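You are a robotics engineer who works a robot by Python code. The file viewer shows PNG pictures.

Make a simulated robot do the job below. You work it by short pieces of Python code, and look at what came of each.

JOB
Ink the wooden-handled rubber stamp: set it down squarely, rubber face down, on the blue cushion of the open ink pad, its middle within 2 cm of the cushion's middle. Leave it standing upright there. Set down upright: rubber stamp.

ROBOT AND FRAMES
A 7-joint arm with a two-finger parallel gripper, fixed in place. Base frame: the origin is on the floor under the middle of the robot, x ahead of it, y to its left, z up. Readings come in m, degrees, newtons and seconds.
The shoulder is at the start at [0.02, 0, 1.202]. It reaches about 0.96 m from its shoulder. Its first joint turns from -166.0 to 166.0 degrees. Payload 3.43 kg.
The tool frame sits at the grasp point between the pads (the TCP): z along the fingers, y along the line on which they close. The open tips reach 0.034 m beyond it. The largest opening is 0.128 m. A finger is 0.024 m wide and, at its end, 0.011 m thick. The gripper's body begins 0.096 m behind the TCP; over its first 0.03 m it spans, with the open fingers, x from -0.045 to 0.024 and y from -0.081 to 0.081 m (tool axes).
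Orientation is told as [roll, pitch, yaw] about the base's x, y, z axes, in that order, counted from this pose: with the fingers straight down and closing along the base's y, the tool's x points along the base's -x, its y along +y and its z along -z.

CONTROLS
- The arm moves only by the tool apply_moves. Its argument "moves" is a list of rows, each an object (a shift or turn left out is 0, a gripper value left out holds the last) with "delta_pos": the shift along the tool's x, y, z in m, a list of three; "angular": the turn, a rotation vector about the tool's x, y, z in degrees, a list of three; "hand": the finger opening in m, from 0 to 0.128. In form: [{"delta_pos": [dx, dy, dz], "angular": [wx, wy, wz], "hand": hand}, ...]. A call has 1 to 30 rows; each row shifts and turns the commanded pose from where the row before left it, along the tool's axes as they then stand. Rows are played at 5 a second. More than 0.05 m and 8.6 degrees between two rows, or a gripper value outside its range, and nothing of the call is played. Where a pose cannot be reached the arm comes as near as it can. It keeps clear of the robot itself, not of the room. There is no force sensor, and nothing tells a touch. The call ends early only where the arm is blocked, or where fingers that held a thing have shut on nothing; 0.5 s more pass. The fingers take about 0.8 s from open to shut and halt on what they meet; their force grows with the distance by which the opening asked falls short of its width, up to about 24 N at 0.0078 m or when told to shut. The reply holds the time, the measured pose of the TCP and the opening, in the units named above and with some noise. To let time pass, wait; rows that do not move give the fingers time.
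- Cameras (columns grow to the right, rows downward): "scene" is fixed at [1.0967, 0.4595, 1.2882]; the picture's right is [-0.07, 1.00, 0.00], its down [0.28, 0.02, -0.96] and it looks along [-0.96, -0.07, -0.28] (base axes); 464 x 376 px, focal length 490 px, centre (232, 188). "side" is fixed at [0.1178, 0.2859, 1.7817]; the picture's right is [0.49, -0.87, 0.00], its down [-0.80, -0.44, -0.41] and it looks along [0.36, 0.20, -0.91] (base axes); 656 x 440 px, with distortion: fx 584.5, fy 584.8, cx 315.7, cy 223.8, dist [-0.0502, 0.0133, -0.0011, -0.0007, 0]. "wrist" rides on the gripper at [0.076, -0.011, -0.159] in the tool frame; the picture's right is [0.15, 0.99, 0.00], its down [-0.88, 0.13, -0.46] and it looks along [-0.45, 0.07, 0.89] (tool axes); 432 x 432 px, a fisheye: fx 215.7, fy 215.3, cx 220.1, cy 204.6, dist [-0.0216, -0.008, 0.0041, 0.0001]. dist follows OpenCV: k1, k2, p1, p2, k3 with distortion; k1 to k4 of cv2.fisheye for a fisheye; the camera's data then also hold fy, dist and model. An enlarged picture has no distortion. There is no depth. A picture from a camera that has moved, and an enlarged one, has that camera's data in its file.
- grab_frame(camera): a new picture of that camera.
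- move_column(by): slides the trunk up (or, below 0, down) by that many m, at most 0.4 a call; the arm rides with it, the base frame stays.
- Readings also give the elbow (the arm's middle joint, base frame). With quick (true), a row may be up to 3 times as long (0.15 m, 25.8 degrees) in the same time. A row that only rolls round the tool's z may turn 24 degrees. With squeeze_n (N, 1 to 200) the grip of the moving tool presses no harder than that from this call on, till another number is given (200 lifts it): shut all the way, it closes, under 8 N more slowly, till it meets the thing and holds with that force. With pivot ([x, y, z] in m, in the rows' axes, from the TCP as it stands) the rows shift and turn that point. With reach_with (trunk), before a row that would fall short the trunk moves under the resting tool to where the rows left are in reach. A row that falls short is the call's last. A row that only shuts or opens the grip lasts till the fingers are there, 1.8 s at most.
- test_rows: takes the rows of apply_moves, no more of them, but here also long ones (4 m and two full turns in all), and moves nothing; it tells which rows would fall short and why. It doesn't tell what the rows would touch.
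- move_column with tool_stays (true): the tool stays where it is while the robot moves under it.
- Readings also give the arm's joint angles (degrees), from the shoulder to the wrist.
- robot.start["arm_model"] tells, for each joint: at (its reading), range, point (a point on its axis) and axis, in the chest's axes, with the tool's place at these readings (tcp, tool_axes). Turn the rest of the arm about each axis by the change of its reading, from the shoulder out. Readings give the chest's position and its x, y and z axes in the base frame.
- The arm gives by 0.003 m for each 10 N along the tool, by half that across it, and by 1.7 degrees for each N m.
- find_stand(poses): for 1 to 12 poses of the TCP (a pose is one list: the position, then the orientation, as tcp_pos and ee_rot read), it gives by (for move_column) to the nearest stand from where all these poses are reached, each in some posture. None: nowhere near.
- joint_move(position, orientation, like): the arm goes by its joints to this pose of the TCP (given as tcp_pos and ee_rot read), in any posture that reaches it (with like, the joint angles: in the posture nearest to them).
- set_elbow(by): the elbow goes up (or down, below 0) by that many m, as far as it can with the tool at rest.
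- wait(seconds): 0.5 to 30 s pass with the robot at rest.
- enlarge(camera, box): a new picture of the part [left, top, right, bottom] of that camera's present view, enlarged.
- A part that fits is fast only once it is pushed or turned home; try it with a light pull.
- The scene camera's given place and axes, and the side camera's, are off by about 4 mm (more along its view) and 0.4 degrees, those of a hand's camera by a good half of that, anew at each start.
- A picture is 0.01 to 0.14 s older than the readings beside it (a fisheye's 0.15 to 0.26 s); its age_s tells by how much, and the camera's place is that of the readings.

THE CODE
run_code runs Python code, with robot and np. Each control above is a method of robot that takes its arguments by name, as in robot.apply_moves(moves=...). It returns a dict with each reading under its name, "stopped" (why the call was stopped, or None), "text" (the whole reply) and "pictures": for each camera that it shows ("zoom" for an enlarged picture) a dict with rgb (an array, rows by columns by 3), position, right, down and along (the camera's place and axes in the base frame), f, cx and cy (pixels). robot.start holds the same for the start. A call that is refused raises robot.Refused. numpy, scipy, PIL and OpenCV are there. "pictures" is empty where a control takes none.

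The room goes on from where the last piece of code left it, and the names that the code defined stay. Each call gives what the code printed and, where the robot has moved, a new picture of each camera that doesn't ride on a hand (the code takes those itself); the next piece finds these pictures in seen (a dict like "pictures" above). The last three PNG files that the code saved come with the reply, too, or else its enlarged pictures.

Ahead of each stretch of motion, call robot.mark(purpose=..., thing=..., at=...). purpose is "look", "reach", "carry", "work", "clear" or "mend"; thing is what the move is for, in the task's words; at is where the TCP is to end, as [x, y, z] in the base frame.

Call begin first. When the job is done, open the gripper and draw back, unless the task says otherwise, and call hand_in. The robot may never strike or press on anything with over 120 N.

Request:
begin()

```text
The code runs in /workdir/runs/start0.
time_s: 0.0
tcp_pos: [0.5285, 0.186, 1.1231]
ee_rot: [-0.1, 0.0, -0.1]
finger_gap: 0.1282
joint angles: [-15.7, 30.2, 6.5, 86.0, -3.6, 64.1, 22.8]
elbow: [0.2234, 0.0586, 1.4949]
trunk travel left (down, up): [-0.265, 0.059]
chest position: [-0.001, 0.0001, 1.2012]
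chest axes: [[1.0, -0.0002, 0.0], [0.0002, 1.0, 0.0], [0.0, 0.0, 1.0]]
at 0 s; pictures: scene, side
```

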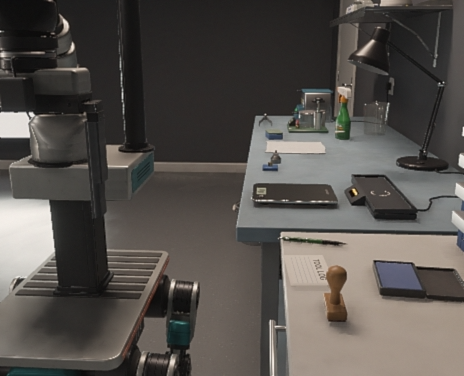

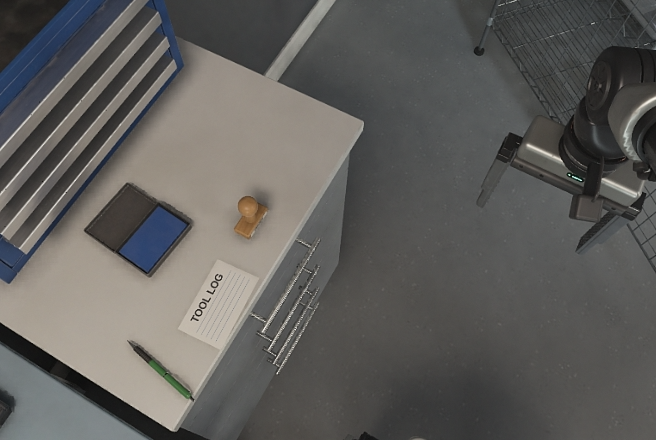

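```python
import json
from PIL import Image
print(robot.start['text'])
print(robot.start['arm_model'])
for k,v in robot.start['pictures'].items():
    print(k,{a:b for a,b in v.items() if a!='rgb'})
def save(p,n,s=1):
    im=Image.fromarray(p['rgb'])
    if s!=1: im=im.resize((im.width*s,im.height*s),Image.LANCZOS)
    im.save(n)
def info(p): return {a:b for a,b in p.items() if a!='rgb'}
z1=robot.enlarge(camera='scene',box=[296,255,376,335])['pictures']['zoom']
z2=robot.enlarge(camera='side',box=[210,175,290,255])['pictures']['zoom']
save(z1,'z1.png');save(z2,'z2.png')
print(info(z1),z1['rgb'].shape,info(z2),z2['rgb'].shape)
```

```text
time_s: 0.0
tcp_pos: [0.5285, 0.186, 1.1231]
ee_rot: [-0.1, 0.0, -0.1]
finger_gap: 0.1282
joint angles: [-15.7, 30.2, 6.5, 86.0, -3.6, 64.1, 22.8]
elbow: [0.2234, 0.0586, 1.4949]
trunk travel left (down, up): [-0.265, 0.059]
chest position: [-0.001, 0.0001, 1.2012]
chest axes: [[1.0, -0.0002, 0.0], [0.0002, 1.0, 0.0], [0.0, 0.0, 1.0]]
{'at': [-15.66, 30.17, 6.47, 85.98, -3.59, 64.05, 22.83], 'range': [[-164.0, 164.0], [-84.0, 118.0], [-147.0, 147.0], [2.0, 147.0], [-164.0, 164.0], [-115.0, 115.0], [-172.0, 172.0]], 'point': [[0.02, 0.0, -0.15], [0.02, 0.0, 0.0], [0.0723, 0.0146, 0.0934], [0.2229, 0.0611, 0.2933], [0.3311, 0.1042, 0.2766], [0.5283, 0.1872, 0.1725], [0.5283, 0.1872, 0.1025]], 'axis': [[0.0, 0.0, -1.0], [-0.2699, 0.9629, 0.0], [0.4839, 0.1356, 0.8646], [-0.3619, 0.9305, 0.0566], [0.8288, 0.349, -0.4374], [-0.3879, 0.9217, 0.0003], [0.0, 0.0003, -1.0]], 'slides': [False, False, False, False, False, False, False], 'tcp': [0.5283, 0.1873, -0.0785], 'tool_axes': [[-1.0, 0.0, 0.0], [0.0, 1.0, 0.0003], [0.0, 0.0003, -1.0]]}
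scene {'position': array([1.0967, 0.4595, 1.2882]), 'right': array([-0.0714,  0.9975,  0.    ]), 'down': array([ 0.2796,  0.02  , -0.9599]), 'along': array([-0.9574, -0.0685, -0.2804]), 'f': 489.8, 'cx': 232.0, 'cy': 188.0, 'age_s': 0.101}
wrist {'position': array([0.4514, 0.1765, 1.2832]), 'right': array([-0.1448,  0.9895,  0.0022]), 'down': array([0.8814, 0.128 , 0.4549]), 'along': array([ 0.4498,  0.0678, -0.8906]), 'f': 215.7, 'cx': 220.1, 'cy': 204.6, 'fy': 215.3, 'dist': array([-0.0216, -0.008 ,  0.0041,  0.0001]), 'model': 'fisheye', 'age_s': 0.211}
side {'position': array([0.1178, 0.2859, 1.7817]), 'right': array([ 0.4861, -0.8739,  0.    ]), 'down': array([-0.7968, -0.4433, -0.4105]), 'along': array([ 0.3588,  0.1996, -0.9118]), 'f': 584.5, 'cx': 315.7, 'cy': 223.8, 'fy': 584.8, 'dist': array([-0.0502,  0.0133, -0.0011, -0.0007,  0.    ]), 'model': 'radial', 'age_s': 0.113}
{'position': array([1.0967, 0.4595, 1.2882]), 'right': array([-0.0714,  0.9975,  0.    ]), 'down': array([ 0.2796,  0.02  , -0.9599]), 'along': array([-0.9574, -0.0685, -0.2804]), 'f': 2301.9, 'cx': -256.8, 'cy': -314.9, 'age_s': 0.101} (376, 464, 3) {'position': array([0.1178, 0.2859, 1.7817]), 'right': array([ 0.4861, -0.8739,  0.    ]), 'down': array([-0.7968, -0.4433, -0.4105]), 'along': array([ 0.3588,  0.1996, -0.9118]), 'f': 3237.6, 'cx': 692.3, 'cy': 270.6, 'age_s': 0.113} (444, 656, 3)
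at 0 s; pictures: z1.png, z2.png
```

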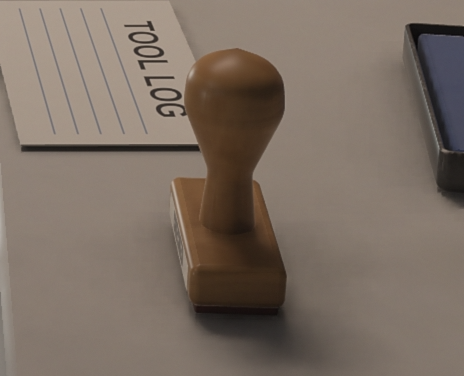

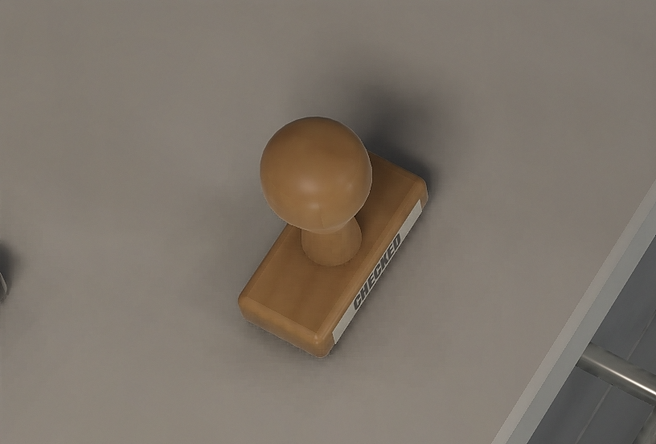

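```python
z3=robot.enlarge(camera='scene',box=[364,240,464,320])['pictures']['zoom']
z4=robot.enlarge(camera='side',box=[75,175,205,285])['pictures']['zoom']
save(z3,'z3.png',2);save(z4,'z4.png',2)
print(info(z3),z3['rgb'].shape,info(z4),z4['rgb'].shape)
save(robot.start['pictures']['wrist'],'w0.png',2)
```

```text
{'position': array([1.0967, 0.4595, 1.2882]), 'right': array([-0.0714,  0.9975,  0.    ]), 'down': array([ 0.2796,  0.02  , -0.9599]), 'along': array([-0.9574, -0.0685, -0.2804]), 'f': 2272.6, 'cx': -612.5, 'cy': -238.9, 'age_s': 0.101} (376, 464, 3) {'position': array([0.1178, 0.2859, 1.7817]), 'right': array([ 0.4861, -0.8739,  0.    ]), 'down': array([-0.7968, -0.4433, -0.4105]), 'along': array([ 0.3588,  0.1996, -0.9118]), 'f': 2340.0, 'cx': 1035.5, 'cy': 196.2, 'age_s': 0.113} (444, 656, 3)
at 0 s; pictures: z3.png, z4.png, w0.png
```

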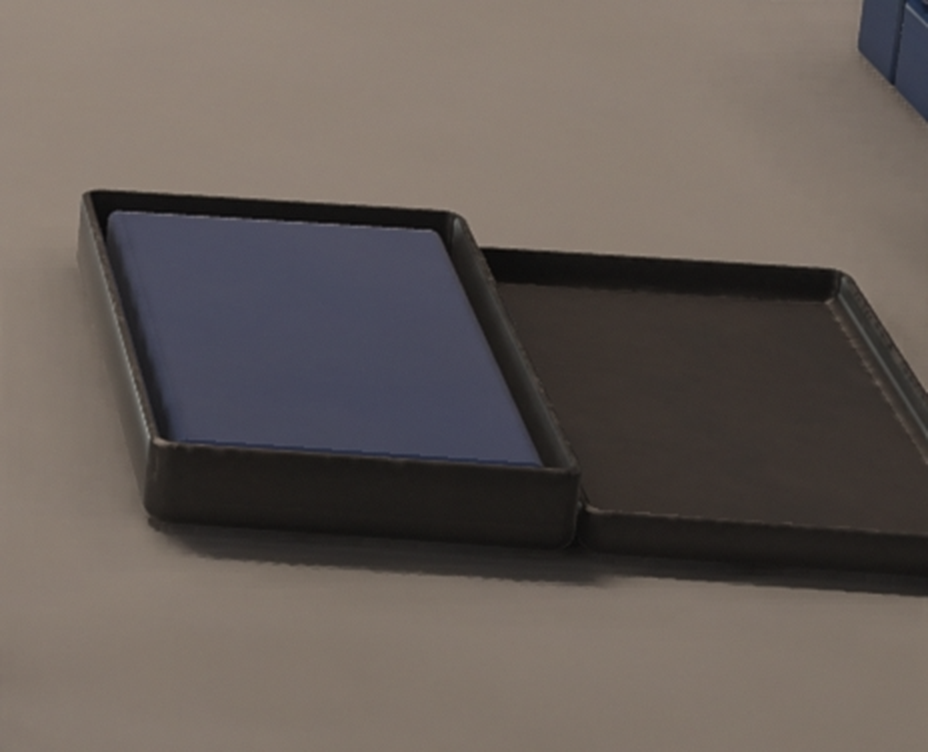

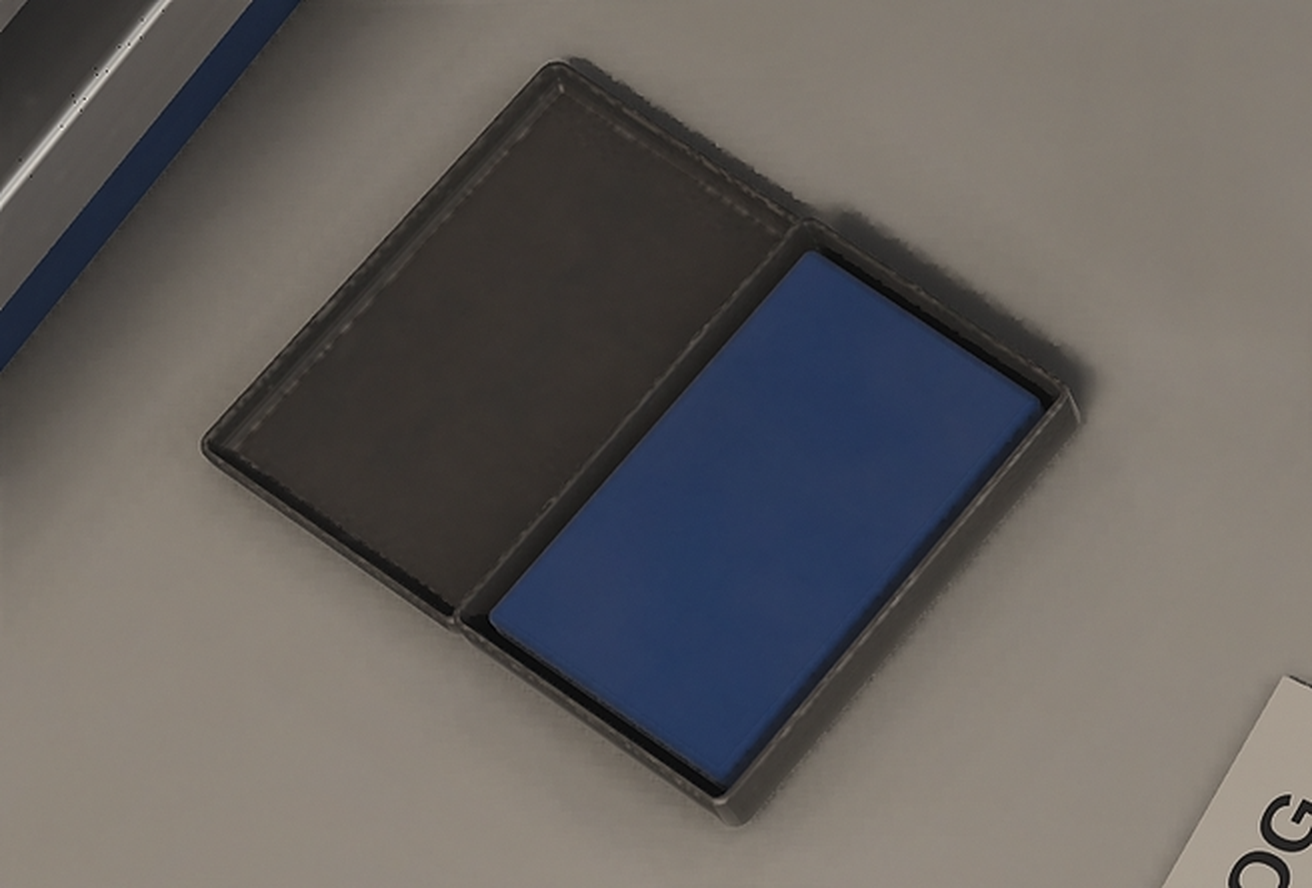

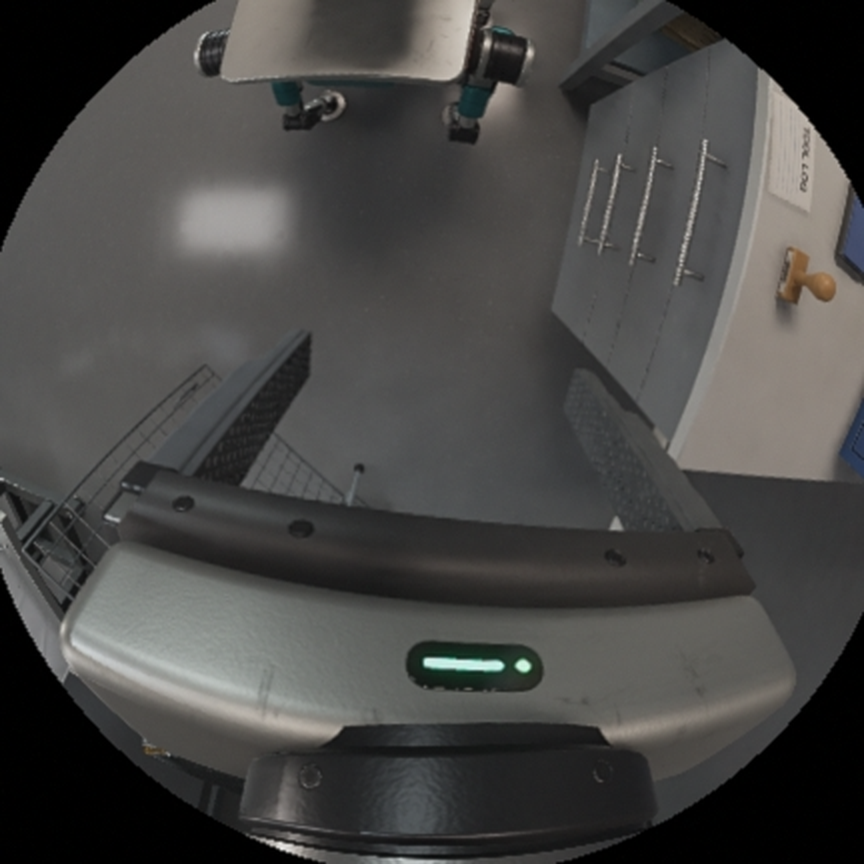

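```python
import cv2
def ray(p,u,v):
    if p.get('model')=='fisheye':
        K=np.array([[p['f'],0,p['cx']],[0,p['fy'],p['cy']],[0,0,1.]])
        x,y=cv2.fisheye.undistortPoints(np.array([[[u,v]]],float),K,np.array(p['dist'],float))[0,0]
    elif p.get('model')=='radial':
        K=np.array([[p['f'],0,p['cx']],[0,p['fy'],p['cy']],[0,0,1.]])
        x,y=cv2.undistortPoints(np.array([[[u,v]]],float),K,np.array(p['dist'],float))[0,0]
    else:
        x,y=(u-p['cx'])/p['f'],(v-p['cy'])/p['f']
    d=np.array(p['along'])+x*np.array(p['right'])+y*np.array(p['down'])
    return np.array(p['position']),d/np.linalg.norm(d)
def tri(*rs):
    A=np.zeros((3,3));b=np.zeros(3)
    for o,d in rs:
        M=np.eye(3)-np.outer(d,d);A+=M;b+=M@o
    X=np.linalg.solve(A,b)
    return X,[round(float(np.linalg.norm(np.cross(X-o,d))),4) for o,d in rs]
def onz(r,z):
    o,d=r;return o+d*(z-o[2])/d[2]
def proj(p,X):
    d=np.array(X)-p['position'];c=np.array([d@p['right'],d@p['down'],d@p['along']])
    if p.get('model')=='fisheye':
        K=np.array([[p['f'],0,p['cx']],[0,p['fy'],p['cy']],[0,0,1.]])
        return cv2.fisheye.projectPoints(c.reshape(1,1,3),np.zeros(3),np.zeros(3),K,np.array(p['dist'],float))[0][0,0]
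    if p.get('model')=='radial':
        K=np.array([[p['f'],0,p['cx']],[0,p['fy'],p['cy']],[0,0,1.]])
        return cv2.projectPoints(c.reshape(1,1,3),np.zeros(3),np.zeros(3),K,np.array(p['dist'],float))[0][0,0]
    return np.array([p['cx']+p['f']*c[0]/c[2],p['cy']+p['f']*c[1]/c[2]])
np.set_printoptions(precision=4,suppress=True)
w0=robot.start['pictures']['wrist']
print('knob',tri(ray(z1,234.5,96),ray(z2,316,172)), tri(ray(z1,234.5,96),ray(z2,316,172),ray(w0,822/2,287/2)))
for n,a,b in [('--',(88,192),(724,799)),('-+',(461,213),(459,620)),('+-',(153,443),(1067,389)),('++',(577,471),(806,219)),
   ('c--',(110,211),(722,779)),('c-+',(438,231),(490,617)),('bottom +-',(150,515),(1081,420))]:
    print(n,tri(ray(z3,a[0]/2,a[1]/2),ray(z4,b[0]/2,b[1]/2)))
for n,a,b in [('top --',(172,180),(319,341)),('top -+',(257,181),(240,298)),('top +-',(192,270),(424,182)),('neck base',(226,224),(331,240))]:
    print(n,tri(ray(z1,*a),ray(z2,*b)))
save(z1,'z1.png',3);save(z2,'z2.png',2)
z5=robot.enlarge(camera='wrist',box=[372,110,432,170])['pictures']['zoom']
save(z5,'z5.png',2);print(info(z5))
```

```text
knob (array([0.4171, 0.5714, 0.9565]), [0.0031, 0.0031]) (array([0.4164, 0.572 , 0.9585]), [0.0047, 0.0018, 0.0031])
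-- (array([0.2551, 0.6622, 0.9104]), [0.0029, 0.0029])
-+ (array([0.2603, 0.7318, 0.9102]), [0.0019, 0.0019])
+- (array([0.3611, 0.6524, 0.9108]), [0.0034, 0.0034])
++ (array([0.3668, 0.7224, 0.9109]), [0.0025, 0.0025])
c-- (array([0.2587, 0.6659, 0.9081]), [0.003, 0.003])
c-+ (array([0.264 , 0.7272, 0.9083]), [0.0025, 0.0025])
bottom +- (array([0.3608, 0.6526, 0.8963]), [0.0028, 0.0028])
top -- (array([0.3877, 0.5575, 0.9103]), [0.0034, 0.0034])
top -+ (array([0.3879, 0.5853, 0.911 ]), [0.0029, 0.0029])
top +- (array([0.4467, 0.5573, 0.9107]), [0.0033, 0.0033])
neck base (array([0.4169, 0.5716, 0.9106]), [0.0032, 0.0032])
{'position': array([0.4514, 0.1765, 1.2832]), 'right': array([-0.1448,  0.9895,  0.0022]), 'down': array([0.8814, 0.128 , 0.4549]), 'along': array([ 0.4498,  0.0678, -0.8906]), 'f': 447.6, 'cx': -392.5, 'cy': 444.8, 'age_s': 0.211}
at 0 s; pictures: z1.png, z2.png, z5.png
```

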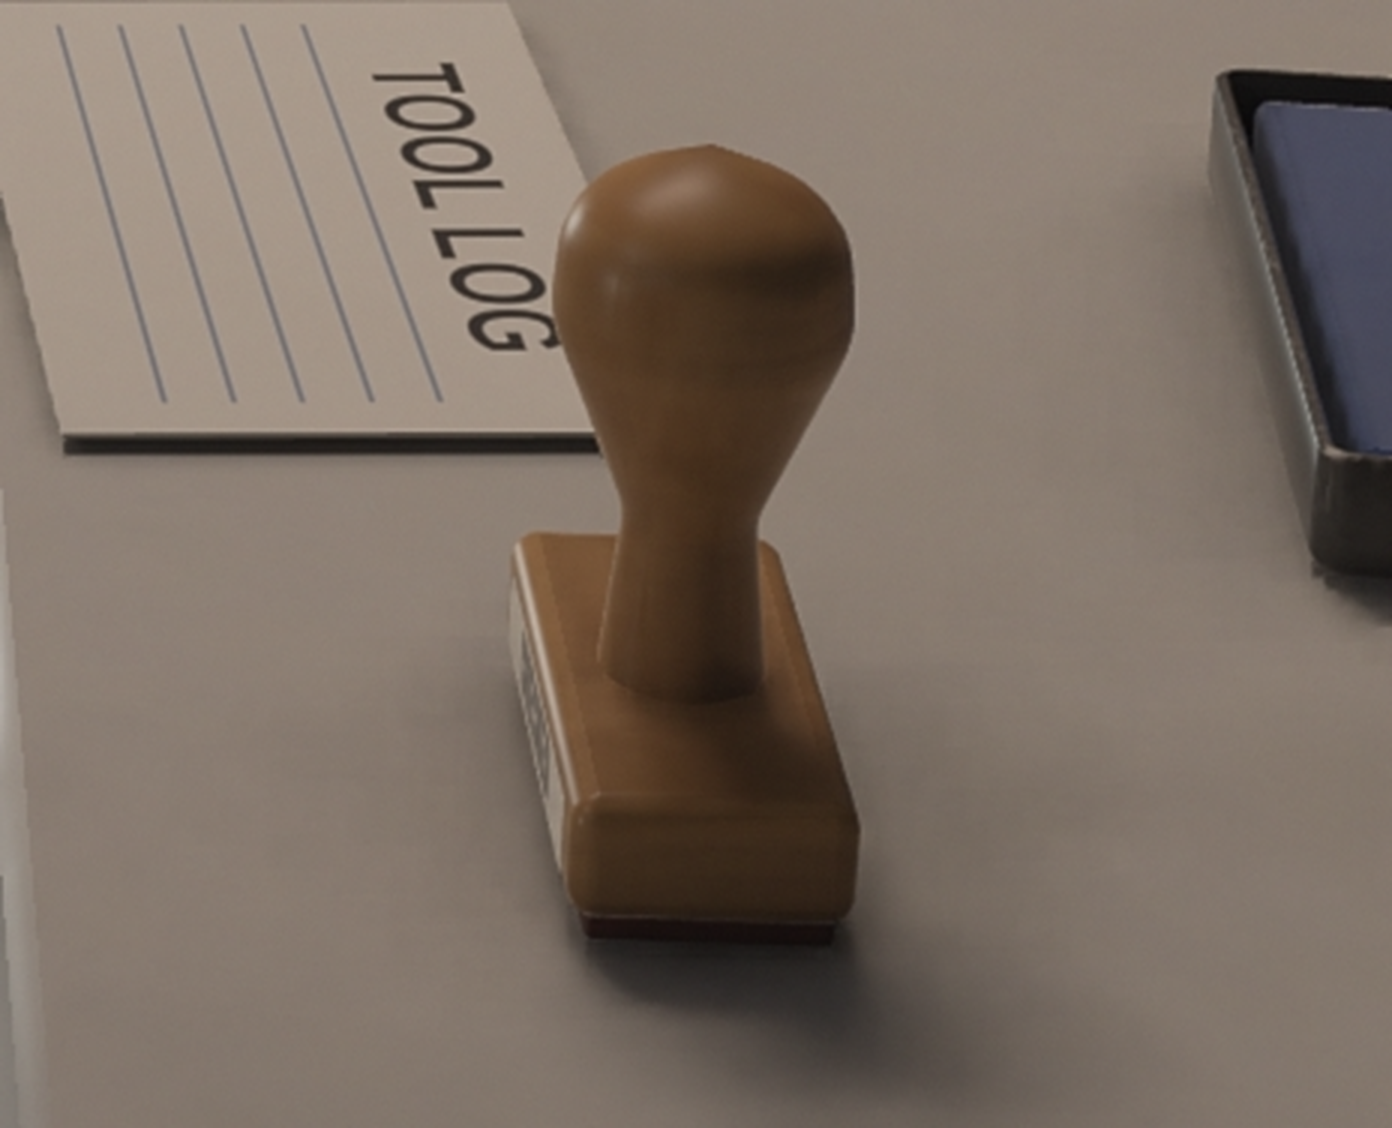

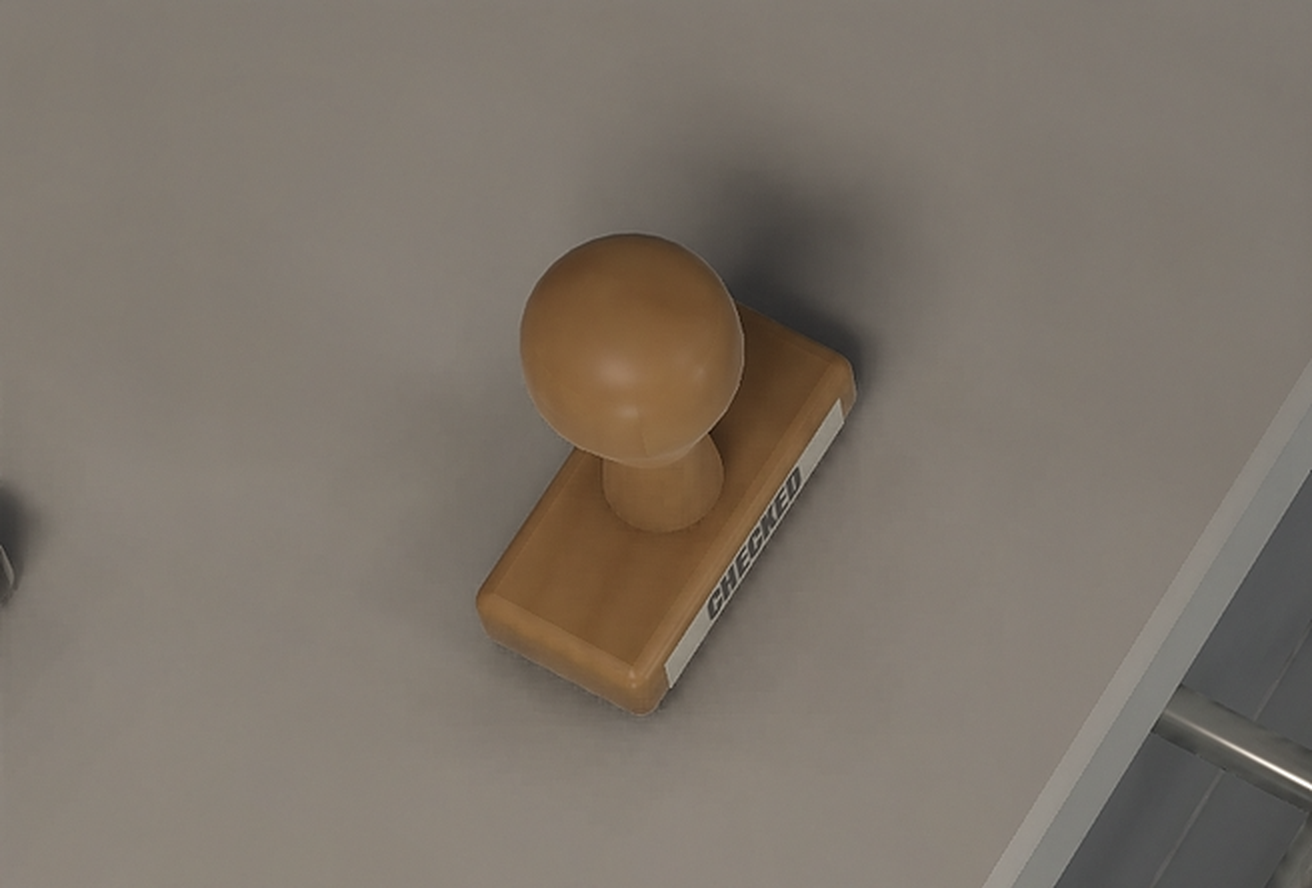

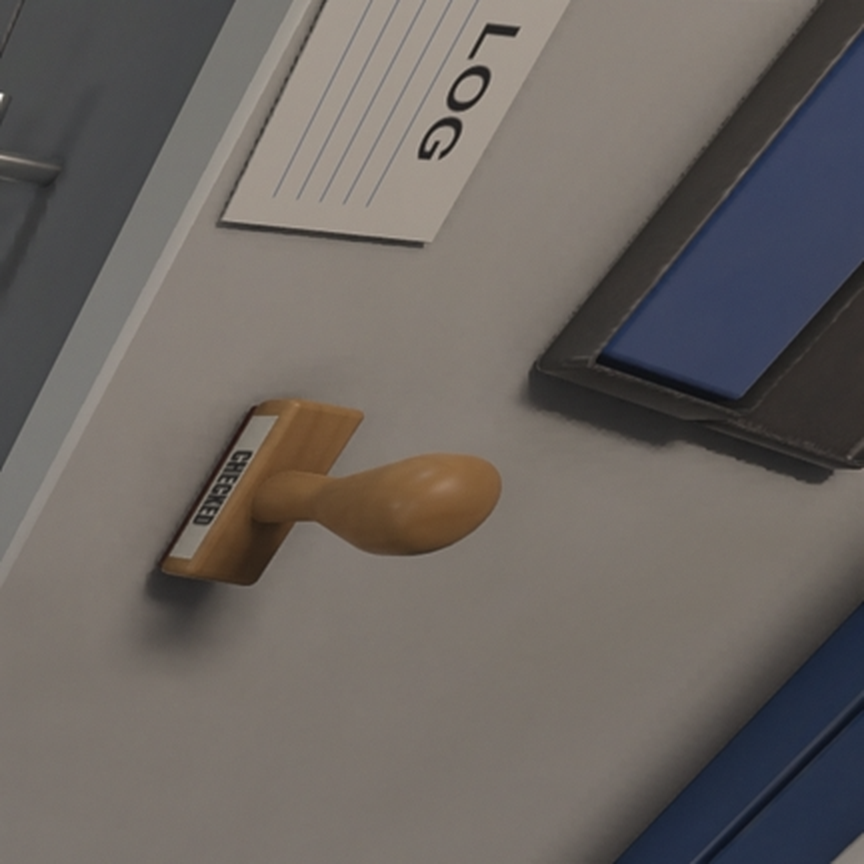

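```python
from scipy.spatial.transform import Rotation as Rot, Slerp
R0=np.diag([-1.,1,-1])
def RR(rpy): return Rot.from_euler('xyz',rpy,degrees=True).as_matrix()@R0
def rpy(R): return Rot.from_matrix(R@R0).as_euler('xyz',degrees=True)
def rows_from(p,R,poses):
    rows=[];p=np.array(p,float)
    for q,S,h in poses:
        r={'delta_pos':(R.T@(np.array(q)-p)).tolist(),'angular':Rot.from_matrix(R.T@S).as_rotvec(degrees=True).tolist()}
        if h is not None: r['hand']=float(h)
        rows.append(r);p=np.array(q,float);R=S
    return rows
sd=robot.start['pictures']['side']
for uv in [(10,283),(183,67),(363,124),(176,430)]:
    print(uv,onz(ray(sd,*uv),0.895))
print('wrist tri', tri(ray(z3,153/2,443/2),ray(z4,1067/2,389/2),ray(z5,590/2,362/2)))
print('rubber bottom corner z', [ (lambda o,d:o+d*(0.4455-o[0])/d[0])(*ray(z1,u/3,v/3)) for u,v in [(588,937),(833,943)]])
knob=np.array([0.4168,0.5717,0.9575])
Rg=RR([0,-25,62]); Rp=RR([0,-25,57])
p0=np.array(robot.start['tcp_pos']);Rs=RR(robot.start['ee_rot'])
pre=knob-0.10*Rg[:,2]
place=np.array([0.311,0.692,0.971])
poses=[(pre,Rg,0.07),(knob,Rg,None),(knob+[0,0,0.05],Rg,None),(place+[0,0,0.035],Rp,None),(place,Rp,None),(place-0.1*Rp[:,2],Rp,None)]
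print(pre)
print(robot.test_rows(moves=rows_from(p0,Rs,poses))['text'])
```

```text
(10, 283) [0.1358 0.8592 0.895 ]
(183, 67) [0.6297 0.8596 0.895 ]
(363, 124) [0.6808 0.5013 0.895 ]
(176, 430) [0.0825 0.4975 0.895 ]
wrist tri (array([0.3603, 0.653 , 0.9138]), [0.0058, 0.0016, 0.0044])
rubber bottom corner z [array([0.4455, 0.5564, 0.894 ]), array([0.4455, 0.5818, 0.8944])]
[0.397  0.5344 1.0481]
every row is in reach
at 0 s; pictures: scene, side
```

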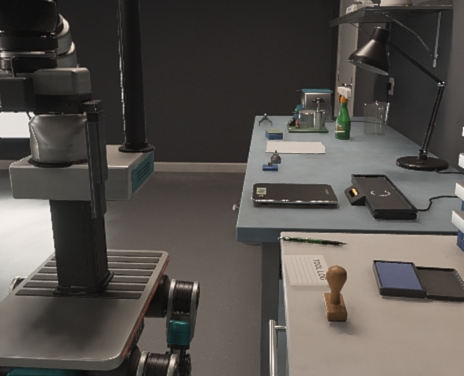

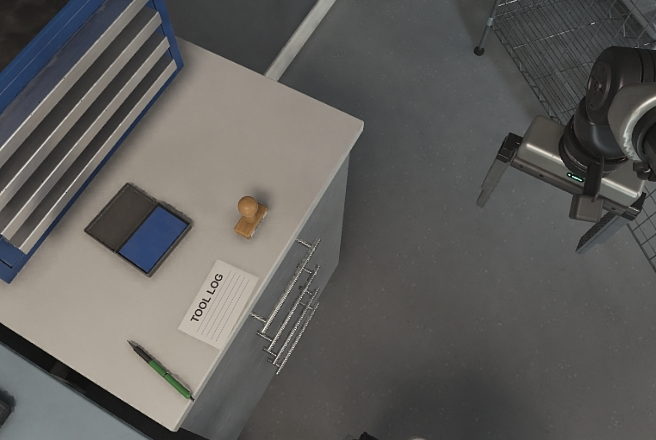

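```python
def bez(P,t):
    P=[np.array(p,float) for p in P]
    while len(P)>1: P=[(1-t)*a+t*b for a,b in zip(P[:-1],P[1:])]
    return P[0]
def path(P,Ra,Rb,n,h0=None,h1=None,ease=0.6,rot=(0,1)):
    ts=np.linspace(0,1,400);pts=np.array([bez(P,t) for t in ts])
    L=np.r_[0,np.cumsum(np.linalg.norm(np.diff(pts,axis=0),axis=1))];L/=L[-1]
    sl=Slerp([0,1],Rot.from_matrix([Ra,Rb]));out=[]
    for i in range(1,n+1):
        u=i/n;s=(1-ease)*u+ease*(0.5-0.5*np.cos(np.pi*u))
        w=float(np.clip((s-rot[0])/(rot[1]-rot[0]),0,1))
        out.append((bez(P,np.interp(s,L,ts)),sl(w).as_matrix(),None if h1 is None else h0+(h1-h0)*min(1,u/0.8)))
    return out
def chk(rows): print('max step',max(np.linalg.norm(r['delta_pos']) for r in rows),max(np.linalg.norm(r['angular']) for r in rows))
pre=knob-0.075*Rg[:,2]
poses=path([p0,p0+[-0.04,0.14,0.0],pre-0.09*Rg[:,2],pre],Rs,Rg,14,0.128,0.07,rot=(0,0.95))
rows=rows_from(p0,Rs,poses);chk(rows)
t=robot.test_rows(moves=rows)['text'];print(t)
if 'every row is in reach' in t:
    robot.mark(purpose='reach',thing='rubber stamp',at=knob.tolist())
    r=robot.apply_moves(moves=rows);print(r['text'],r['stopped'],pre)
    w1=robot.grab_frame(camera='wrist')['pictures']['wrist'];save(w1,'w1.png',2);print(info(w1),proj(w1,knob))
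```

```text
max step 0.039003259245654724 6.672394382537022
every row is in reach
time_s: 3.6
tcp_pos: [0.4016, 0.5456, 1.0257]
ee_rot: [0.0, -25.0, 62.0]
finger_gap: 0.0707
joint angles: [-40.6, 43.4, 19.4, 87.2, -19.8, 27.3, 5.8]
elbow: [0.2163, 0.1849, 1.4411]
joints allow a turn about the tool's z of: [220.0, -210.0]
trunk travel left (down, up): [-0.265, 0.059]
chest position: [-0.001, 0.0001, 1.2012]
chest axes: [[1.0, 0.0, -0.0001], [0.0, 1.0, 0.0], [0.0001, 0.0, 1.0]] None [0.4019 0.5437 1.0255]
{'position': array([0.3477, 0.4202, 1.1372]), 'right': array([-0.9358,  0.3473, -0.0607]), 'down': array([0.17  , 0.5955, 0.7852]), 'along': array([ 0.3088,  0.7245, -0.6163]), 'f': 215.7, 'cx': 220.1, 'cy': 204.6, 'fy': 215.3, 'dist': array([-0.0216, -0.008 ,  0.0041,  0.0001]), 'model': 'fisheye', 'age_s': 0.206} [219.0925 170.0799]
at 4 s; pictures: scene, side, w1.png
```

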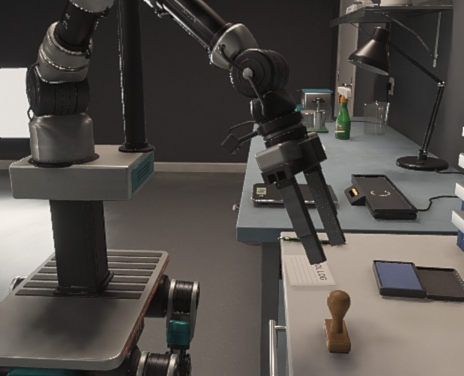

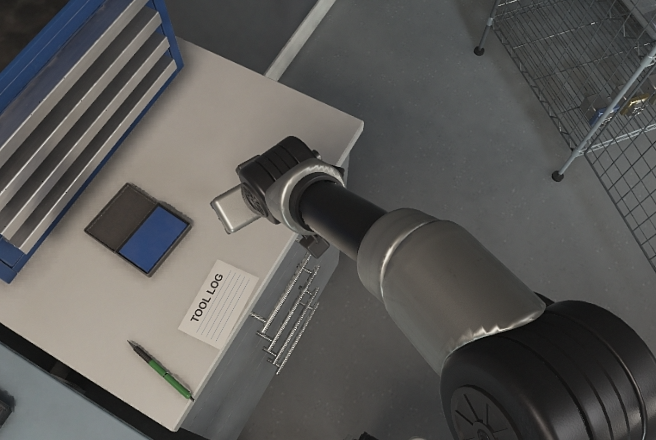

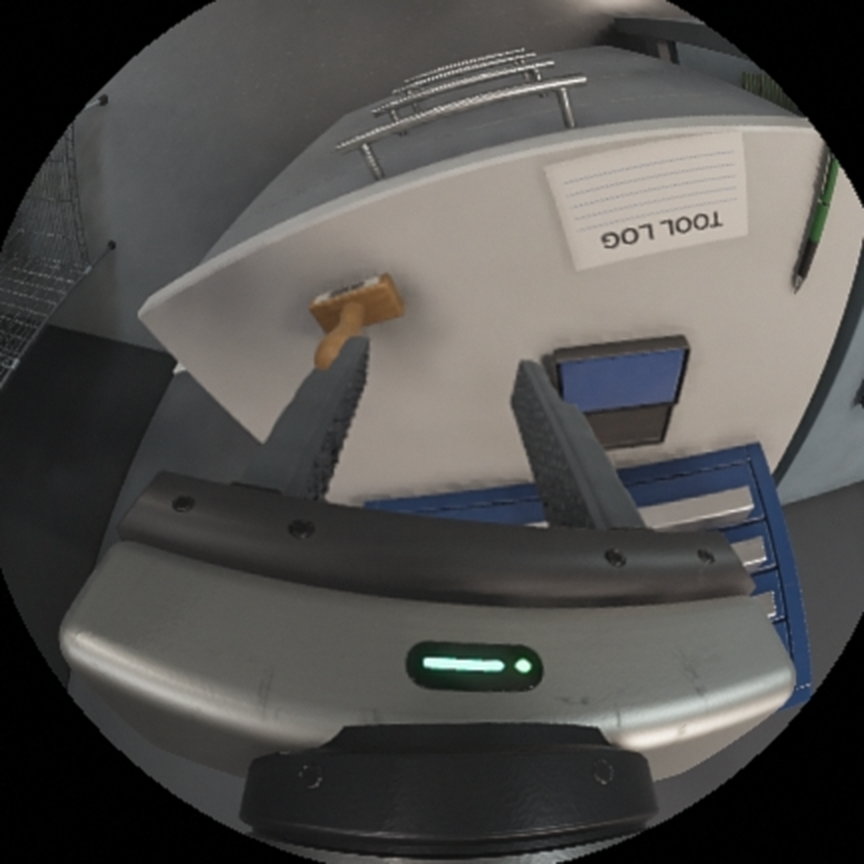

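```python
z6=robot.enlarge(camera='scene',box=[298,280,378,360])['pictures']['zoom']
z7=robot.enlarge(camera='wrist',box=[140,120,215,195])['pictures']['zoom']
z8=robot.enlarge(camera='wrist',box=[265,150,355,240])['pictures']['zoom']
save(z6,'z6.png',3);save(z7,'z7.png',2);save(z8,'z8.png',2)
for z in (z6,z7,z8): print(info(z))
```

```text
{'position': array([1.0967, 0.4595, 1.2882]), 'right': array([-0.0714,  0.9975,  0.    ]), 'down': array([ 0.2796,  0.02  , -0.9599]), 'along': array([-0.9574, -0.0685, -0.2804]), 'f': 2301.9, 'cx': -266.2, 'cy': -432.4, 'age_s': 0.129}
{'position': array([0.3477, 0.4202, 1.1372]), 'right': array([-0.9358,  0.3473, -0.0607]), 'down': array([0.17  , 0.5955, 0.7852]), 'along': array([ 0.3088,  0.7245, -0.6163]), 'f': 1091.9, 'cx': 455.7, 'cy': 480.3, 'age_s': 0.206}
{'position': array([0.3477, 0.4202, 1.1372]), 'right': array([-0.9358,  0.3473, -0.0607]), 'down': array([0.17  , 0.5955, 0.7852]), 'along': array([ 0.3088,  0.7245, -0.6163]), 'f': 796.6, 'cx': -168.6, 'cy': 260.0, 'age_s': 0.206}
at 4 s; pictures: z6.png, z7.png, z8.png
```

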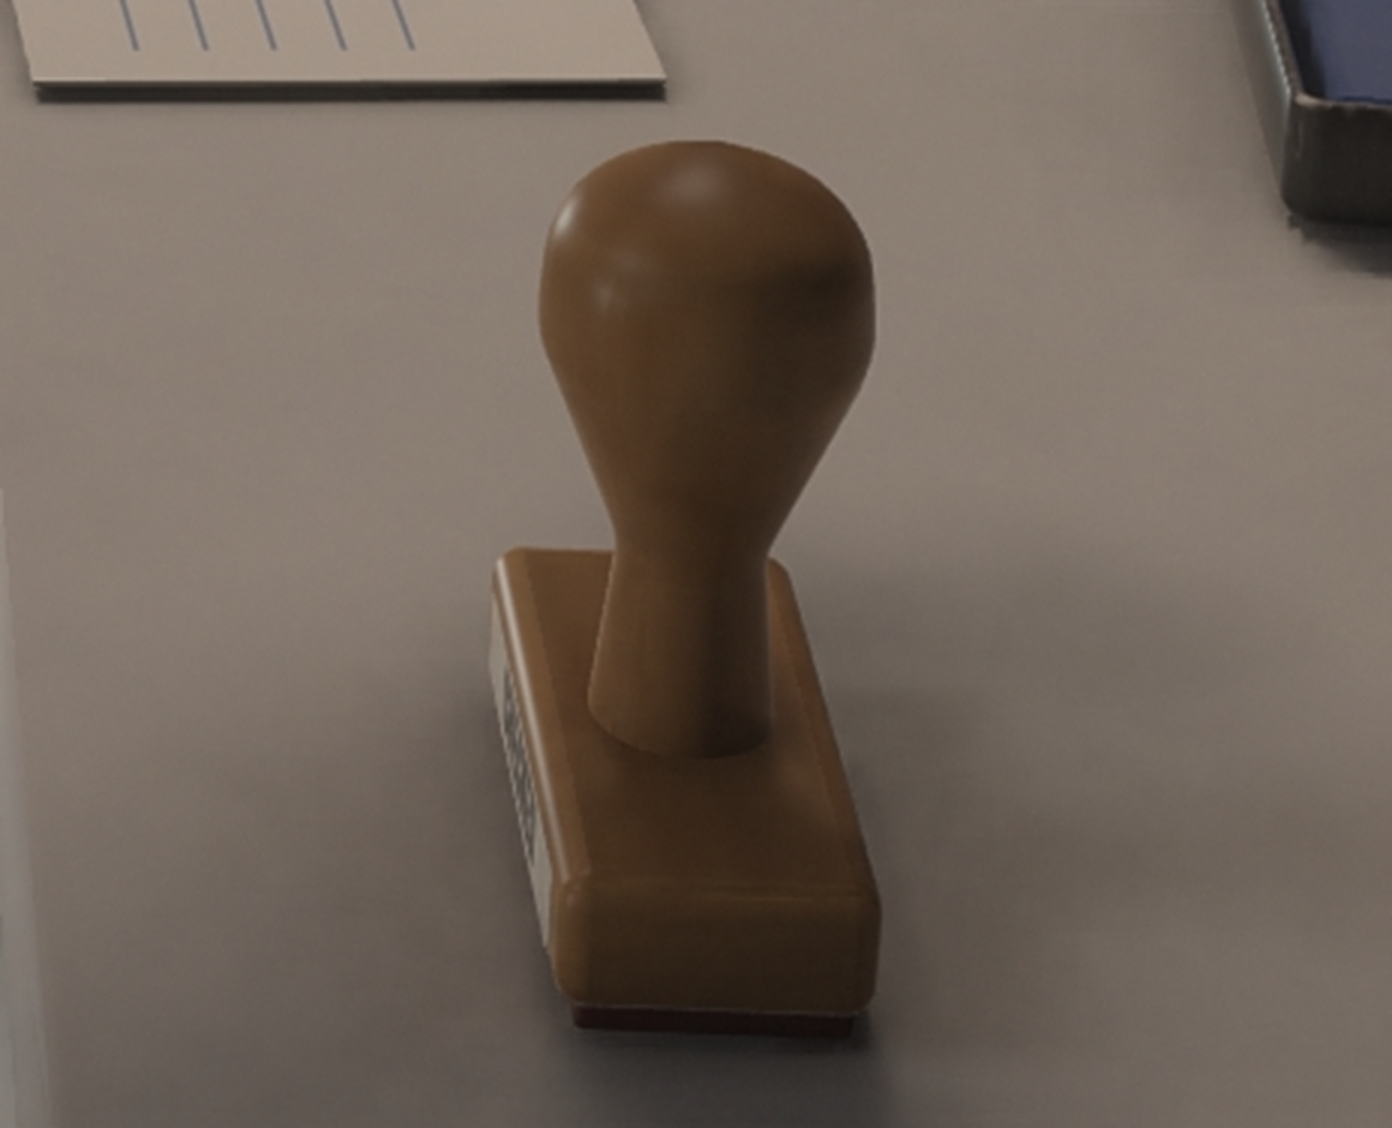

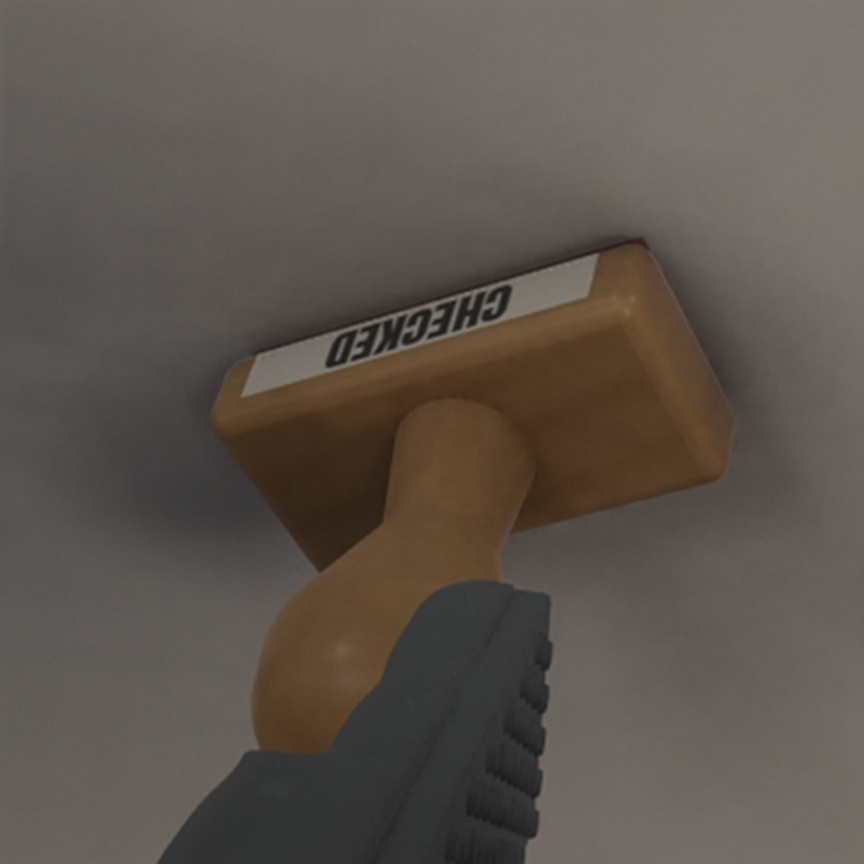

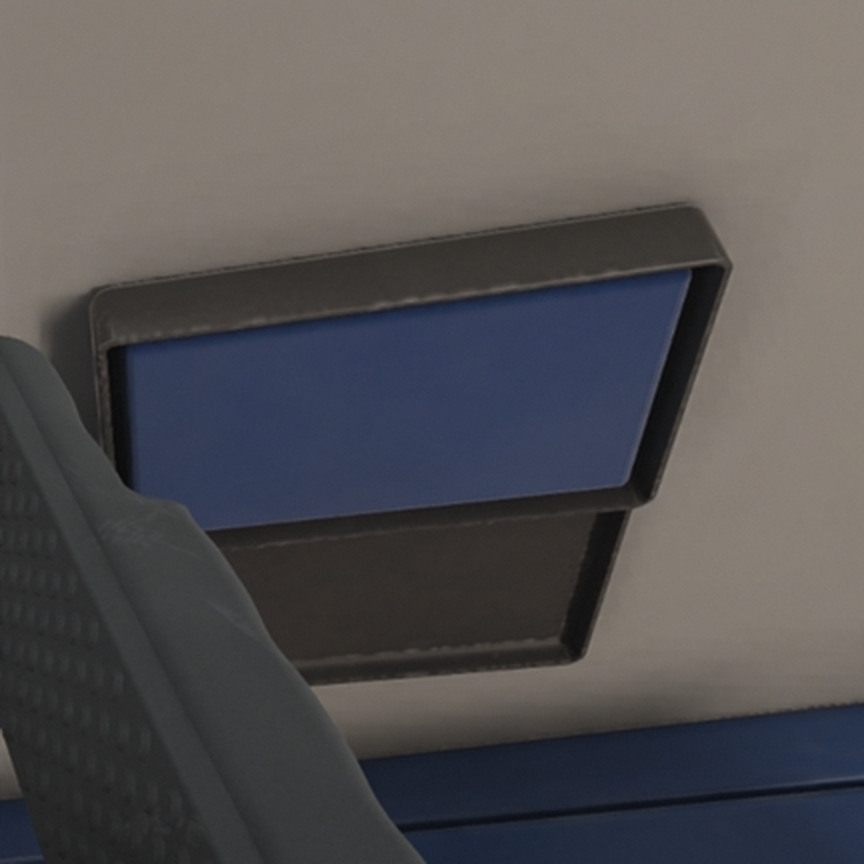

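```python
print('knob onz',onz(ray(z6,708/3,305/3),0.9565), 'old',onz(ray(z1,704/3,290/3),0.9565))
for n,a,b in [('top --',(508,553),(630,305)),('top -+',(785,562),(722,476)),('top +-',(573,884),(217,432)),('neck base',(681,712),(464,458)),('rubber +-',(575,1025),(252,353))]:
    print(n,tri(ray(z6,a[0]/3,a[1]/3),ray(z7,b[0]/2,b[1]/2)), onz(ray(z7,b[0]/2,b[1]/2),0.912), onz(ray(z6,a[0]/3,a[1]/3),0.9106))
for n,a,b,c in [('--',(88,192),(724,799),(729,264)),('-+',(461,213),(459,620),(652,502)),('+-',(153,443),(1067,389),(102,346)),('c-+',(438,231),(490,617),(627,484))]:
    ra,rb,rc=ray(z3,a[0]/2,a[1]/2),ray(z4,b[0]/2,b[1]/2),ray(z8,c[0]/2,c[1]/2)
    print(n,tri(ra,rb,rc),tri(ra,rc))
z6b=robot.enlarge(camera='scene',box=[298,280,378,360])['pictures']['zoom']
g=lambda z:cv2.cvtColor(z['rgb'],cv2.COLOR_RGB2GRAY).astype(np.float32)
print(cv2.phaseCorrelate(g(z6),g(z6b)))
z9=robot.enlarge(camera='scene',box=[275,195,365,275])['pictures']['zoom']
from PIL import ImageDraw
def overlay(z,pts,n,s=3):
    im=Image.fromarray(z['rgb']);im=im.resize((im.width*s,im.height*s),Image.LANCZOS);d=ImageDraw.Draw(im)
    for X in pts:
        u,v=proj(z,X)*s;d.ellipse([u-3,v-3,u+3,v+3],fill=(255,0,0))
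    im.save(n)
pc=np.array(r['tcp_pos']);Rc=RR(r['ee_rot'])
tips=[pc+Rc@np.array([x,y,0.034]) for x in(-.012,.012) for y in(-.0353,.0353,-.0463,.0463)]
overlay(z9,tips,'z9.png',2)
z10=robot.enlarge(camera='wrist',box=[150,120,300,270])['pictures']['zoom']
overlay(z10,tips,'z10.png',2)
```

```text
knob onz [0.498  0.5609 0.9565] old [0.4196 0.5681 0.9565]
top -- (array([0.4521, 0.5536, 0.9038]), [0.0044, 0.0044]) [0.4486 0.5538 0.912 ] [0.4673 0.5477 0.9106]
top -+ (array([0.4519, 0.5818, 0.9042]), [0.0043, 0.0043]) [0.4487 0.5814 0.912 ] [0.4671 0.5756 0.9106]
top +- (array([0.5135, 0.5533, 0.9053]), [0.0047, 0.0047]) [0.5094 0.5547 0.912 ] [0.5252 0.5475 0.9106]
neck base (array([0.4833, 0.5672, 0.9056]), [0.0045, 0.0045]) [0.4801 0.5684 0.912 ] [0.4953 0.5614 0.9106]
rubber +- (array([0.5127, 0.5539, 0.8888]), [0.0039, 0.0039]) [0.4978 0.5454 0.912 ] [0.5473 0.545  0.9106]
-- (array([0.253 , 0.6626, 0.9126]), [0.0049, 0.0025, 0.0044]) (array([0.2503, 0.6631, 0.9107]), [0.0043, 0.0043])
-+ (array([0.2584, 0.7321, 0.9122]), [0.0038, 0.0019, 0.0039]) (array([0.256 , 0.7331, 0.9107]), [0.0035, 0.0035])
+- (array([0.3596, 0.6532, 0.912 ]), [0.0047, 0.0026, 0.0031]) (array([0.3584, 0.6523, 0.9112]), [0.0038, 0.0038])
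c-+ (array([0.2625, 0.7274, 0.9101]), [0.0041, 0.002, 0.0036]) (array([0.2606, 0.7277, 0.9089]), [0.0036, 0.0036])
((0.0011819000492607756, 0.007766356277358), 0.9660594103650915)
at 4 s; pictures: z9.png, z10.png
```

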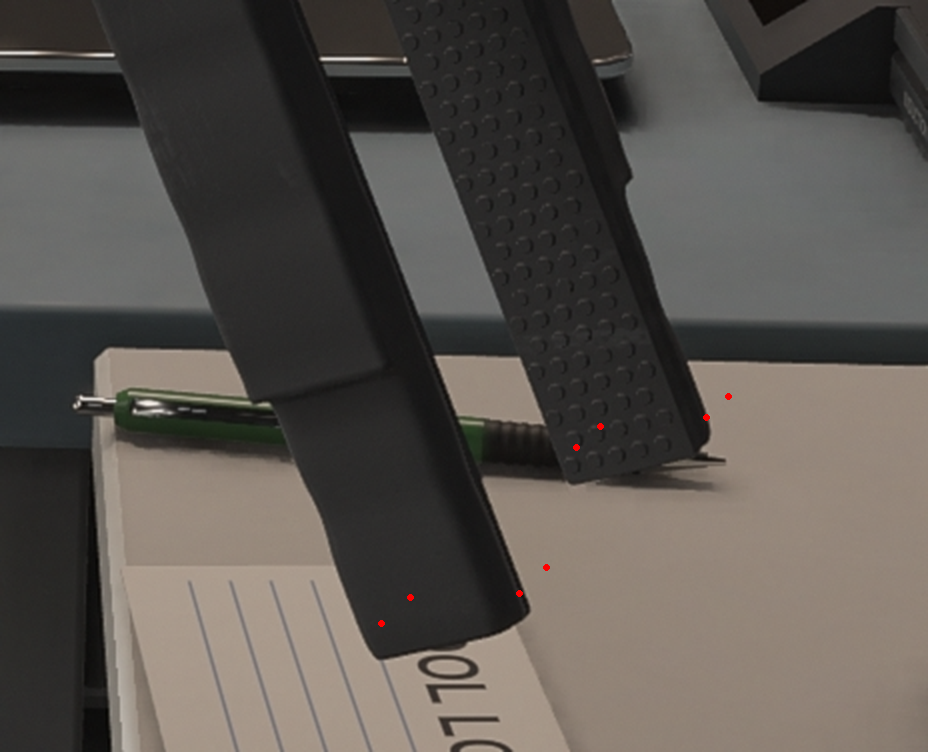

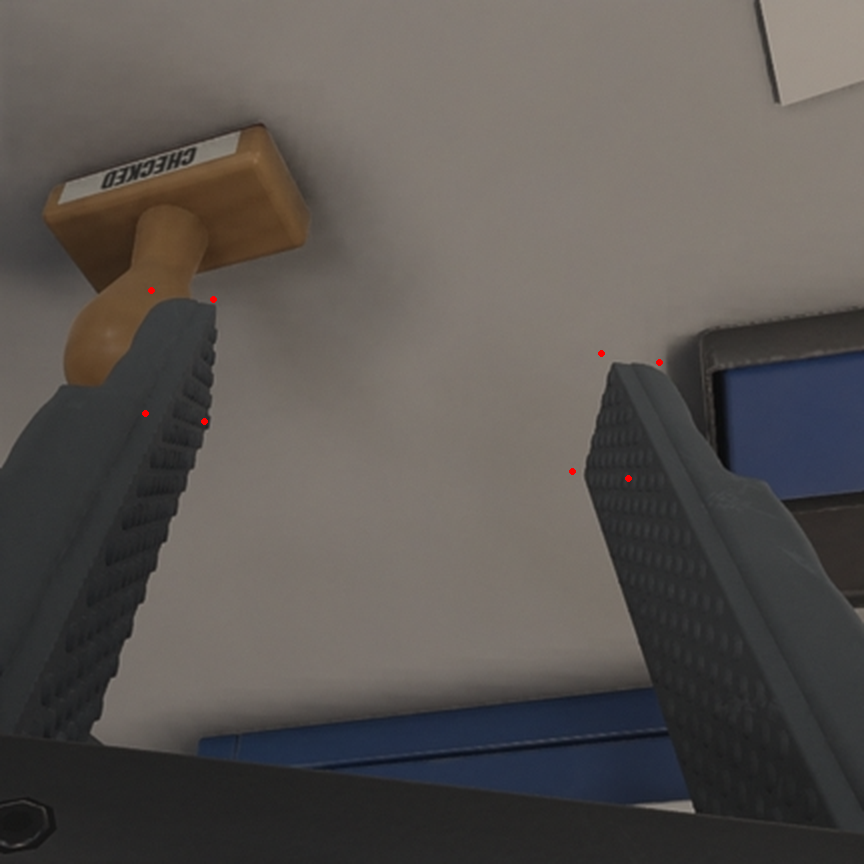

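```python
from scipy.optimize import least_squares
# observations: (point name, camera id, picture, u, v)
obs=[]
def O(n,c,z,uv,s): obs.append((n,c,z,uv[0]/s,uv[1]/s))
for n,a,b,c in [('p--',(88,192),(724,799),(729,264)),('p-+',(461,213),(459,620),(652,502)),('p+-',(153,443),(1067,389),(102,346)),('c-+',(438,231),(490,617),(627,484)),('p++',(577,471),(806,219),None),('c--',(110,211),(722,779),None),('lid-+',(843,271),(203,443),(583,659))]:
    O(n,0,z3,a,2);O(n,1,z4,b,2)
    if c:O(n,2,z8,c,2)
O('p+-',2,z5,(590,362),2)
O('c++',1,z4,(810,248),2);O('c++',2,z5,(738,400),2)
O('k0',0,z1,(704,290),3);O('k0',1,z2,(632,344),2)
O('n0',0,z1,(681,668),3);O('n0',1,z2,(663,477),2)
O('s0--',0,z1,(522,538),3);O('s0--',1,z2,(636,680),2);O('s0--',2,z5,(290,402),2)
O('s0-+',0,z1,(773,546),3);O('s0-+',1,z2,(481,597),2);O('s0-+',2,z5,(362,412),2)
O('s0+-',0,z1,(583,803),3);O('s0+-',1,z2,(846,360),2);O('s0+-',2,z5,(190,577),2)
for n,a,b in [('s--',(508,553),(630,305)),('s-+',(785,562),(722,476)),('s+-',(573,884),(217,432)),('n',(681,712),(464,458)),('r+-',(575,1025),(252,353))]:
    O(n,0,z6,a,3);O(n,2,z7,b,2)
fixed={'t+-':pc+Rc@[.0112,-.0362,.034],'t++':pc+Rc@[.0112,.0362,.034],'t-+':pc+Rc@[-.0112,.0362,.034]}
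O('t++',0,z9,(570,484),2);O('t-+',0,z9,(694,455),2)
O('t+-',2,z10,(216,305),2);O('t++',2,z10,(613,363),2);O('t-+',2,z10,(586,476),2)
names=sorted({o[0] for o in obs}-set(fixed))
def corr(z,c):
    A=np.array([z['right'],z['down'],z['along']]).T
    B=A@Rot.from_rotvec(c[3:]).as_matrix()
    q=dict(z);q['position']=z['position']+A@c[:3];q['right'],q['down'],q['along']=B.T
    return q
X0=np.array([tri(*[ray(o[2],o[3],o[4]) for o in obs if o[0]==n])[0] for n in names])
sig=np.array([[.004,.004,.007]+[np.radians(.4)]*3]*2+[[.0023,.0023,.004]+[np.radians(.23)]*3])
def res(x):
    C=x[:18].reshape(3,6);P=dict(zip(names,x[18:].reshape(-1,3)));P.update(fixed);out=[(C/sig).ravel()]
    for n,c,z,u,v in obs:
        o,d=ray(corr(z,C[c]),u,v);out.append(np.cross(P[n]-o,d)/0.0006)
    zs=np.array([P[k][2] for k in('p--','p-+','p+-','p++')]);out.append((zs-zs.mean())/0.0005)
    out.append([(P['n'][2]-P['n0'][2])/0.0004]+[(P['s'+k][2]-P['s0'+k][2])/0.0006 for k in('--','-+','+-')])
    out.append((P['k0']-P['n0'])[:2]/0.0005)
    return np.concatenate(out)
sol=least_squares(res,np.r_[np.zeros(18),X0.ravel()],x_scale=0.001)
C=sol.x[:18].reshape(3,6);P=dict(zip(names,sol.x[18:].reshape(-1,3)))
print(sol.cost,C/sig)
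for n in names:print(n,P[n])
ang=lambda a,b:np.degrees(np.arctan2(*(b-a)[1::-1]))
print('stamp yaw',ang(P['s--'],P['s+-']),ang(onz(ray(corr(z7,C[2]),589/2,295/2),0.912),onz(ray(corr(z7,C[2]),241/2,397/2),0.912)),'pad yaw',ang(P['p--'],P['p+-']),ang(P['p-+'],P['p++']))
padc=np.mean([P[k] for k in('p--','p-+','p+-','p++')],axis=0);print(padc)
```

```text
57.61640985934706 [[ 0.8854 -1.7349  2.5973 -0.6218  0.3761 -0.3158]
 [-0.3671  0.4693  0.591  -0.4939  0.0679  0.5642]
 [-0.1229 -0.3038 -0.8847 -0.4608 -1.5136 -2.1002]]
c++ [0.3577 0.7162 0.9135]
c-+ [0.2609 0.7252 0.9127]
c-- [0.2551 0.6649 0.9122]
k0 [0.4112 0.5711 0.9603]
lid-+ [0.2637 0.8005 0.9085]
n [0.4823 0.5652 0.9143]
n0 [0.4112 0.5713 0.9148]
p++ [0.3621 0.72   0.9154]
p+- [0.3569 0.651  0.9155]
p-+ [0.257  0.7297 0.915 ]
p-- [0.2514 0.6611 0.915 ]
r+- [0.5111 0.5521 0.8973]
s+- [0.5119 0.5514 0.9144]
s-+ [0.4515 0.5795 0.9126]
s-- [0.4516 0.5518 0.9123]
s0+- [0.4415 0.5577 0.9156]
s0-+ [0.3818 0.5852 0.9138]
s0-- [0.382  0.558  0.9135]
stamp yaw -0.4078514127013886 0.17984689795420924 pad yaw -5.503114898756829 -5.260485301465624
[0.3068 0.6905 0.9152]
at 4 s; pictures: none, as the robot has not moved
```

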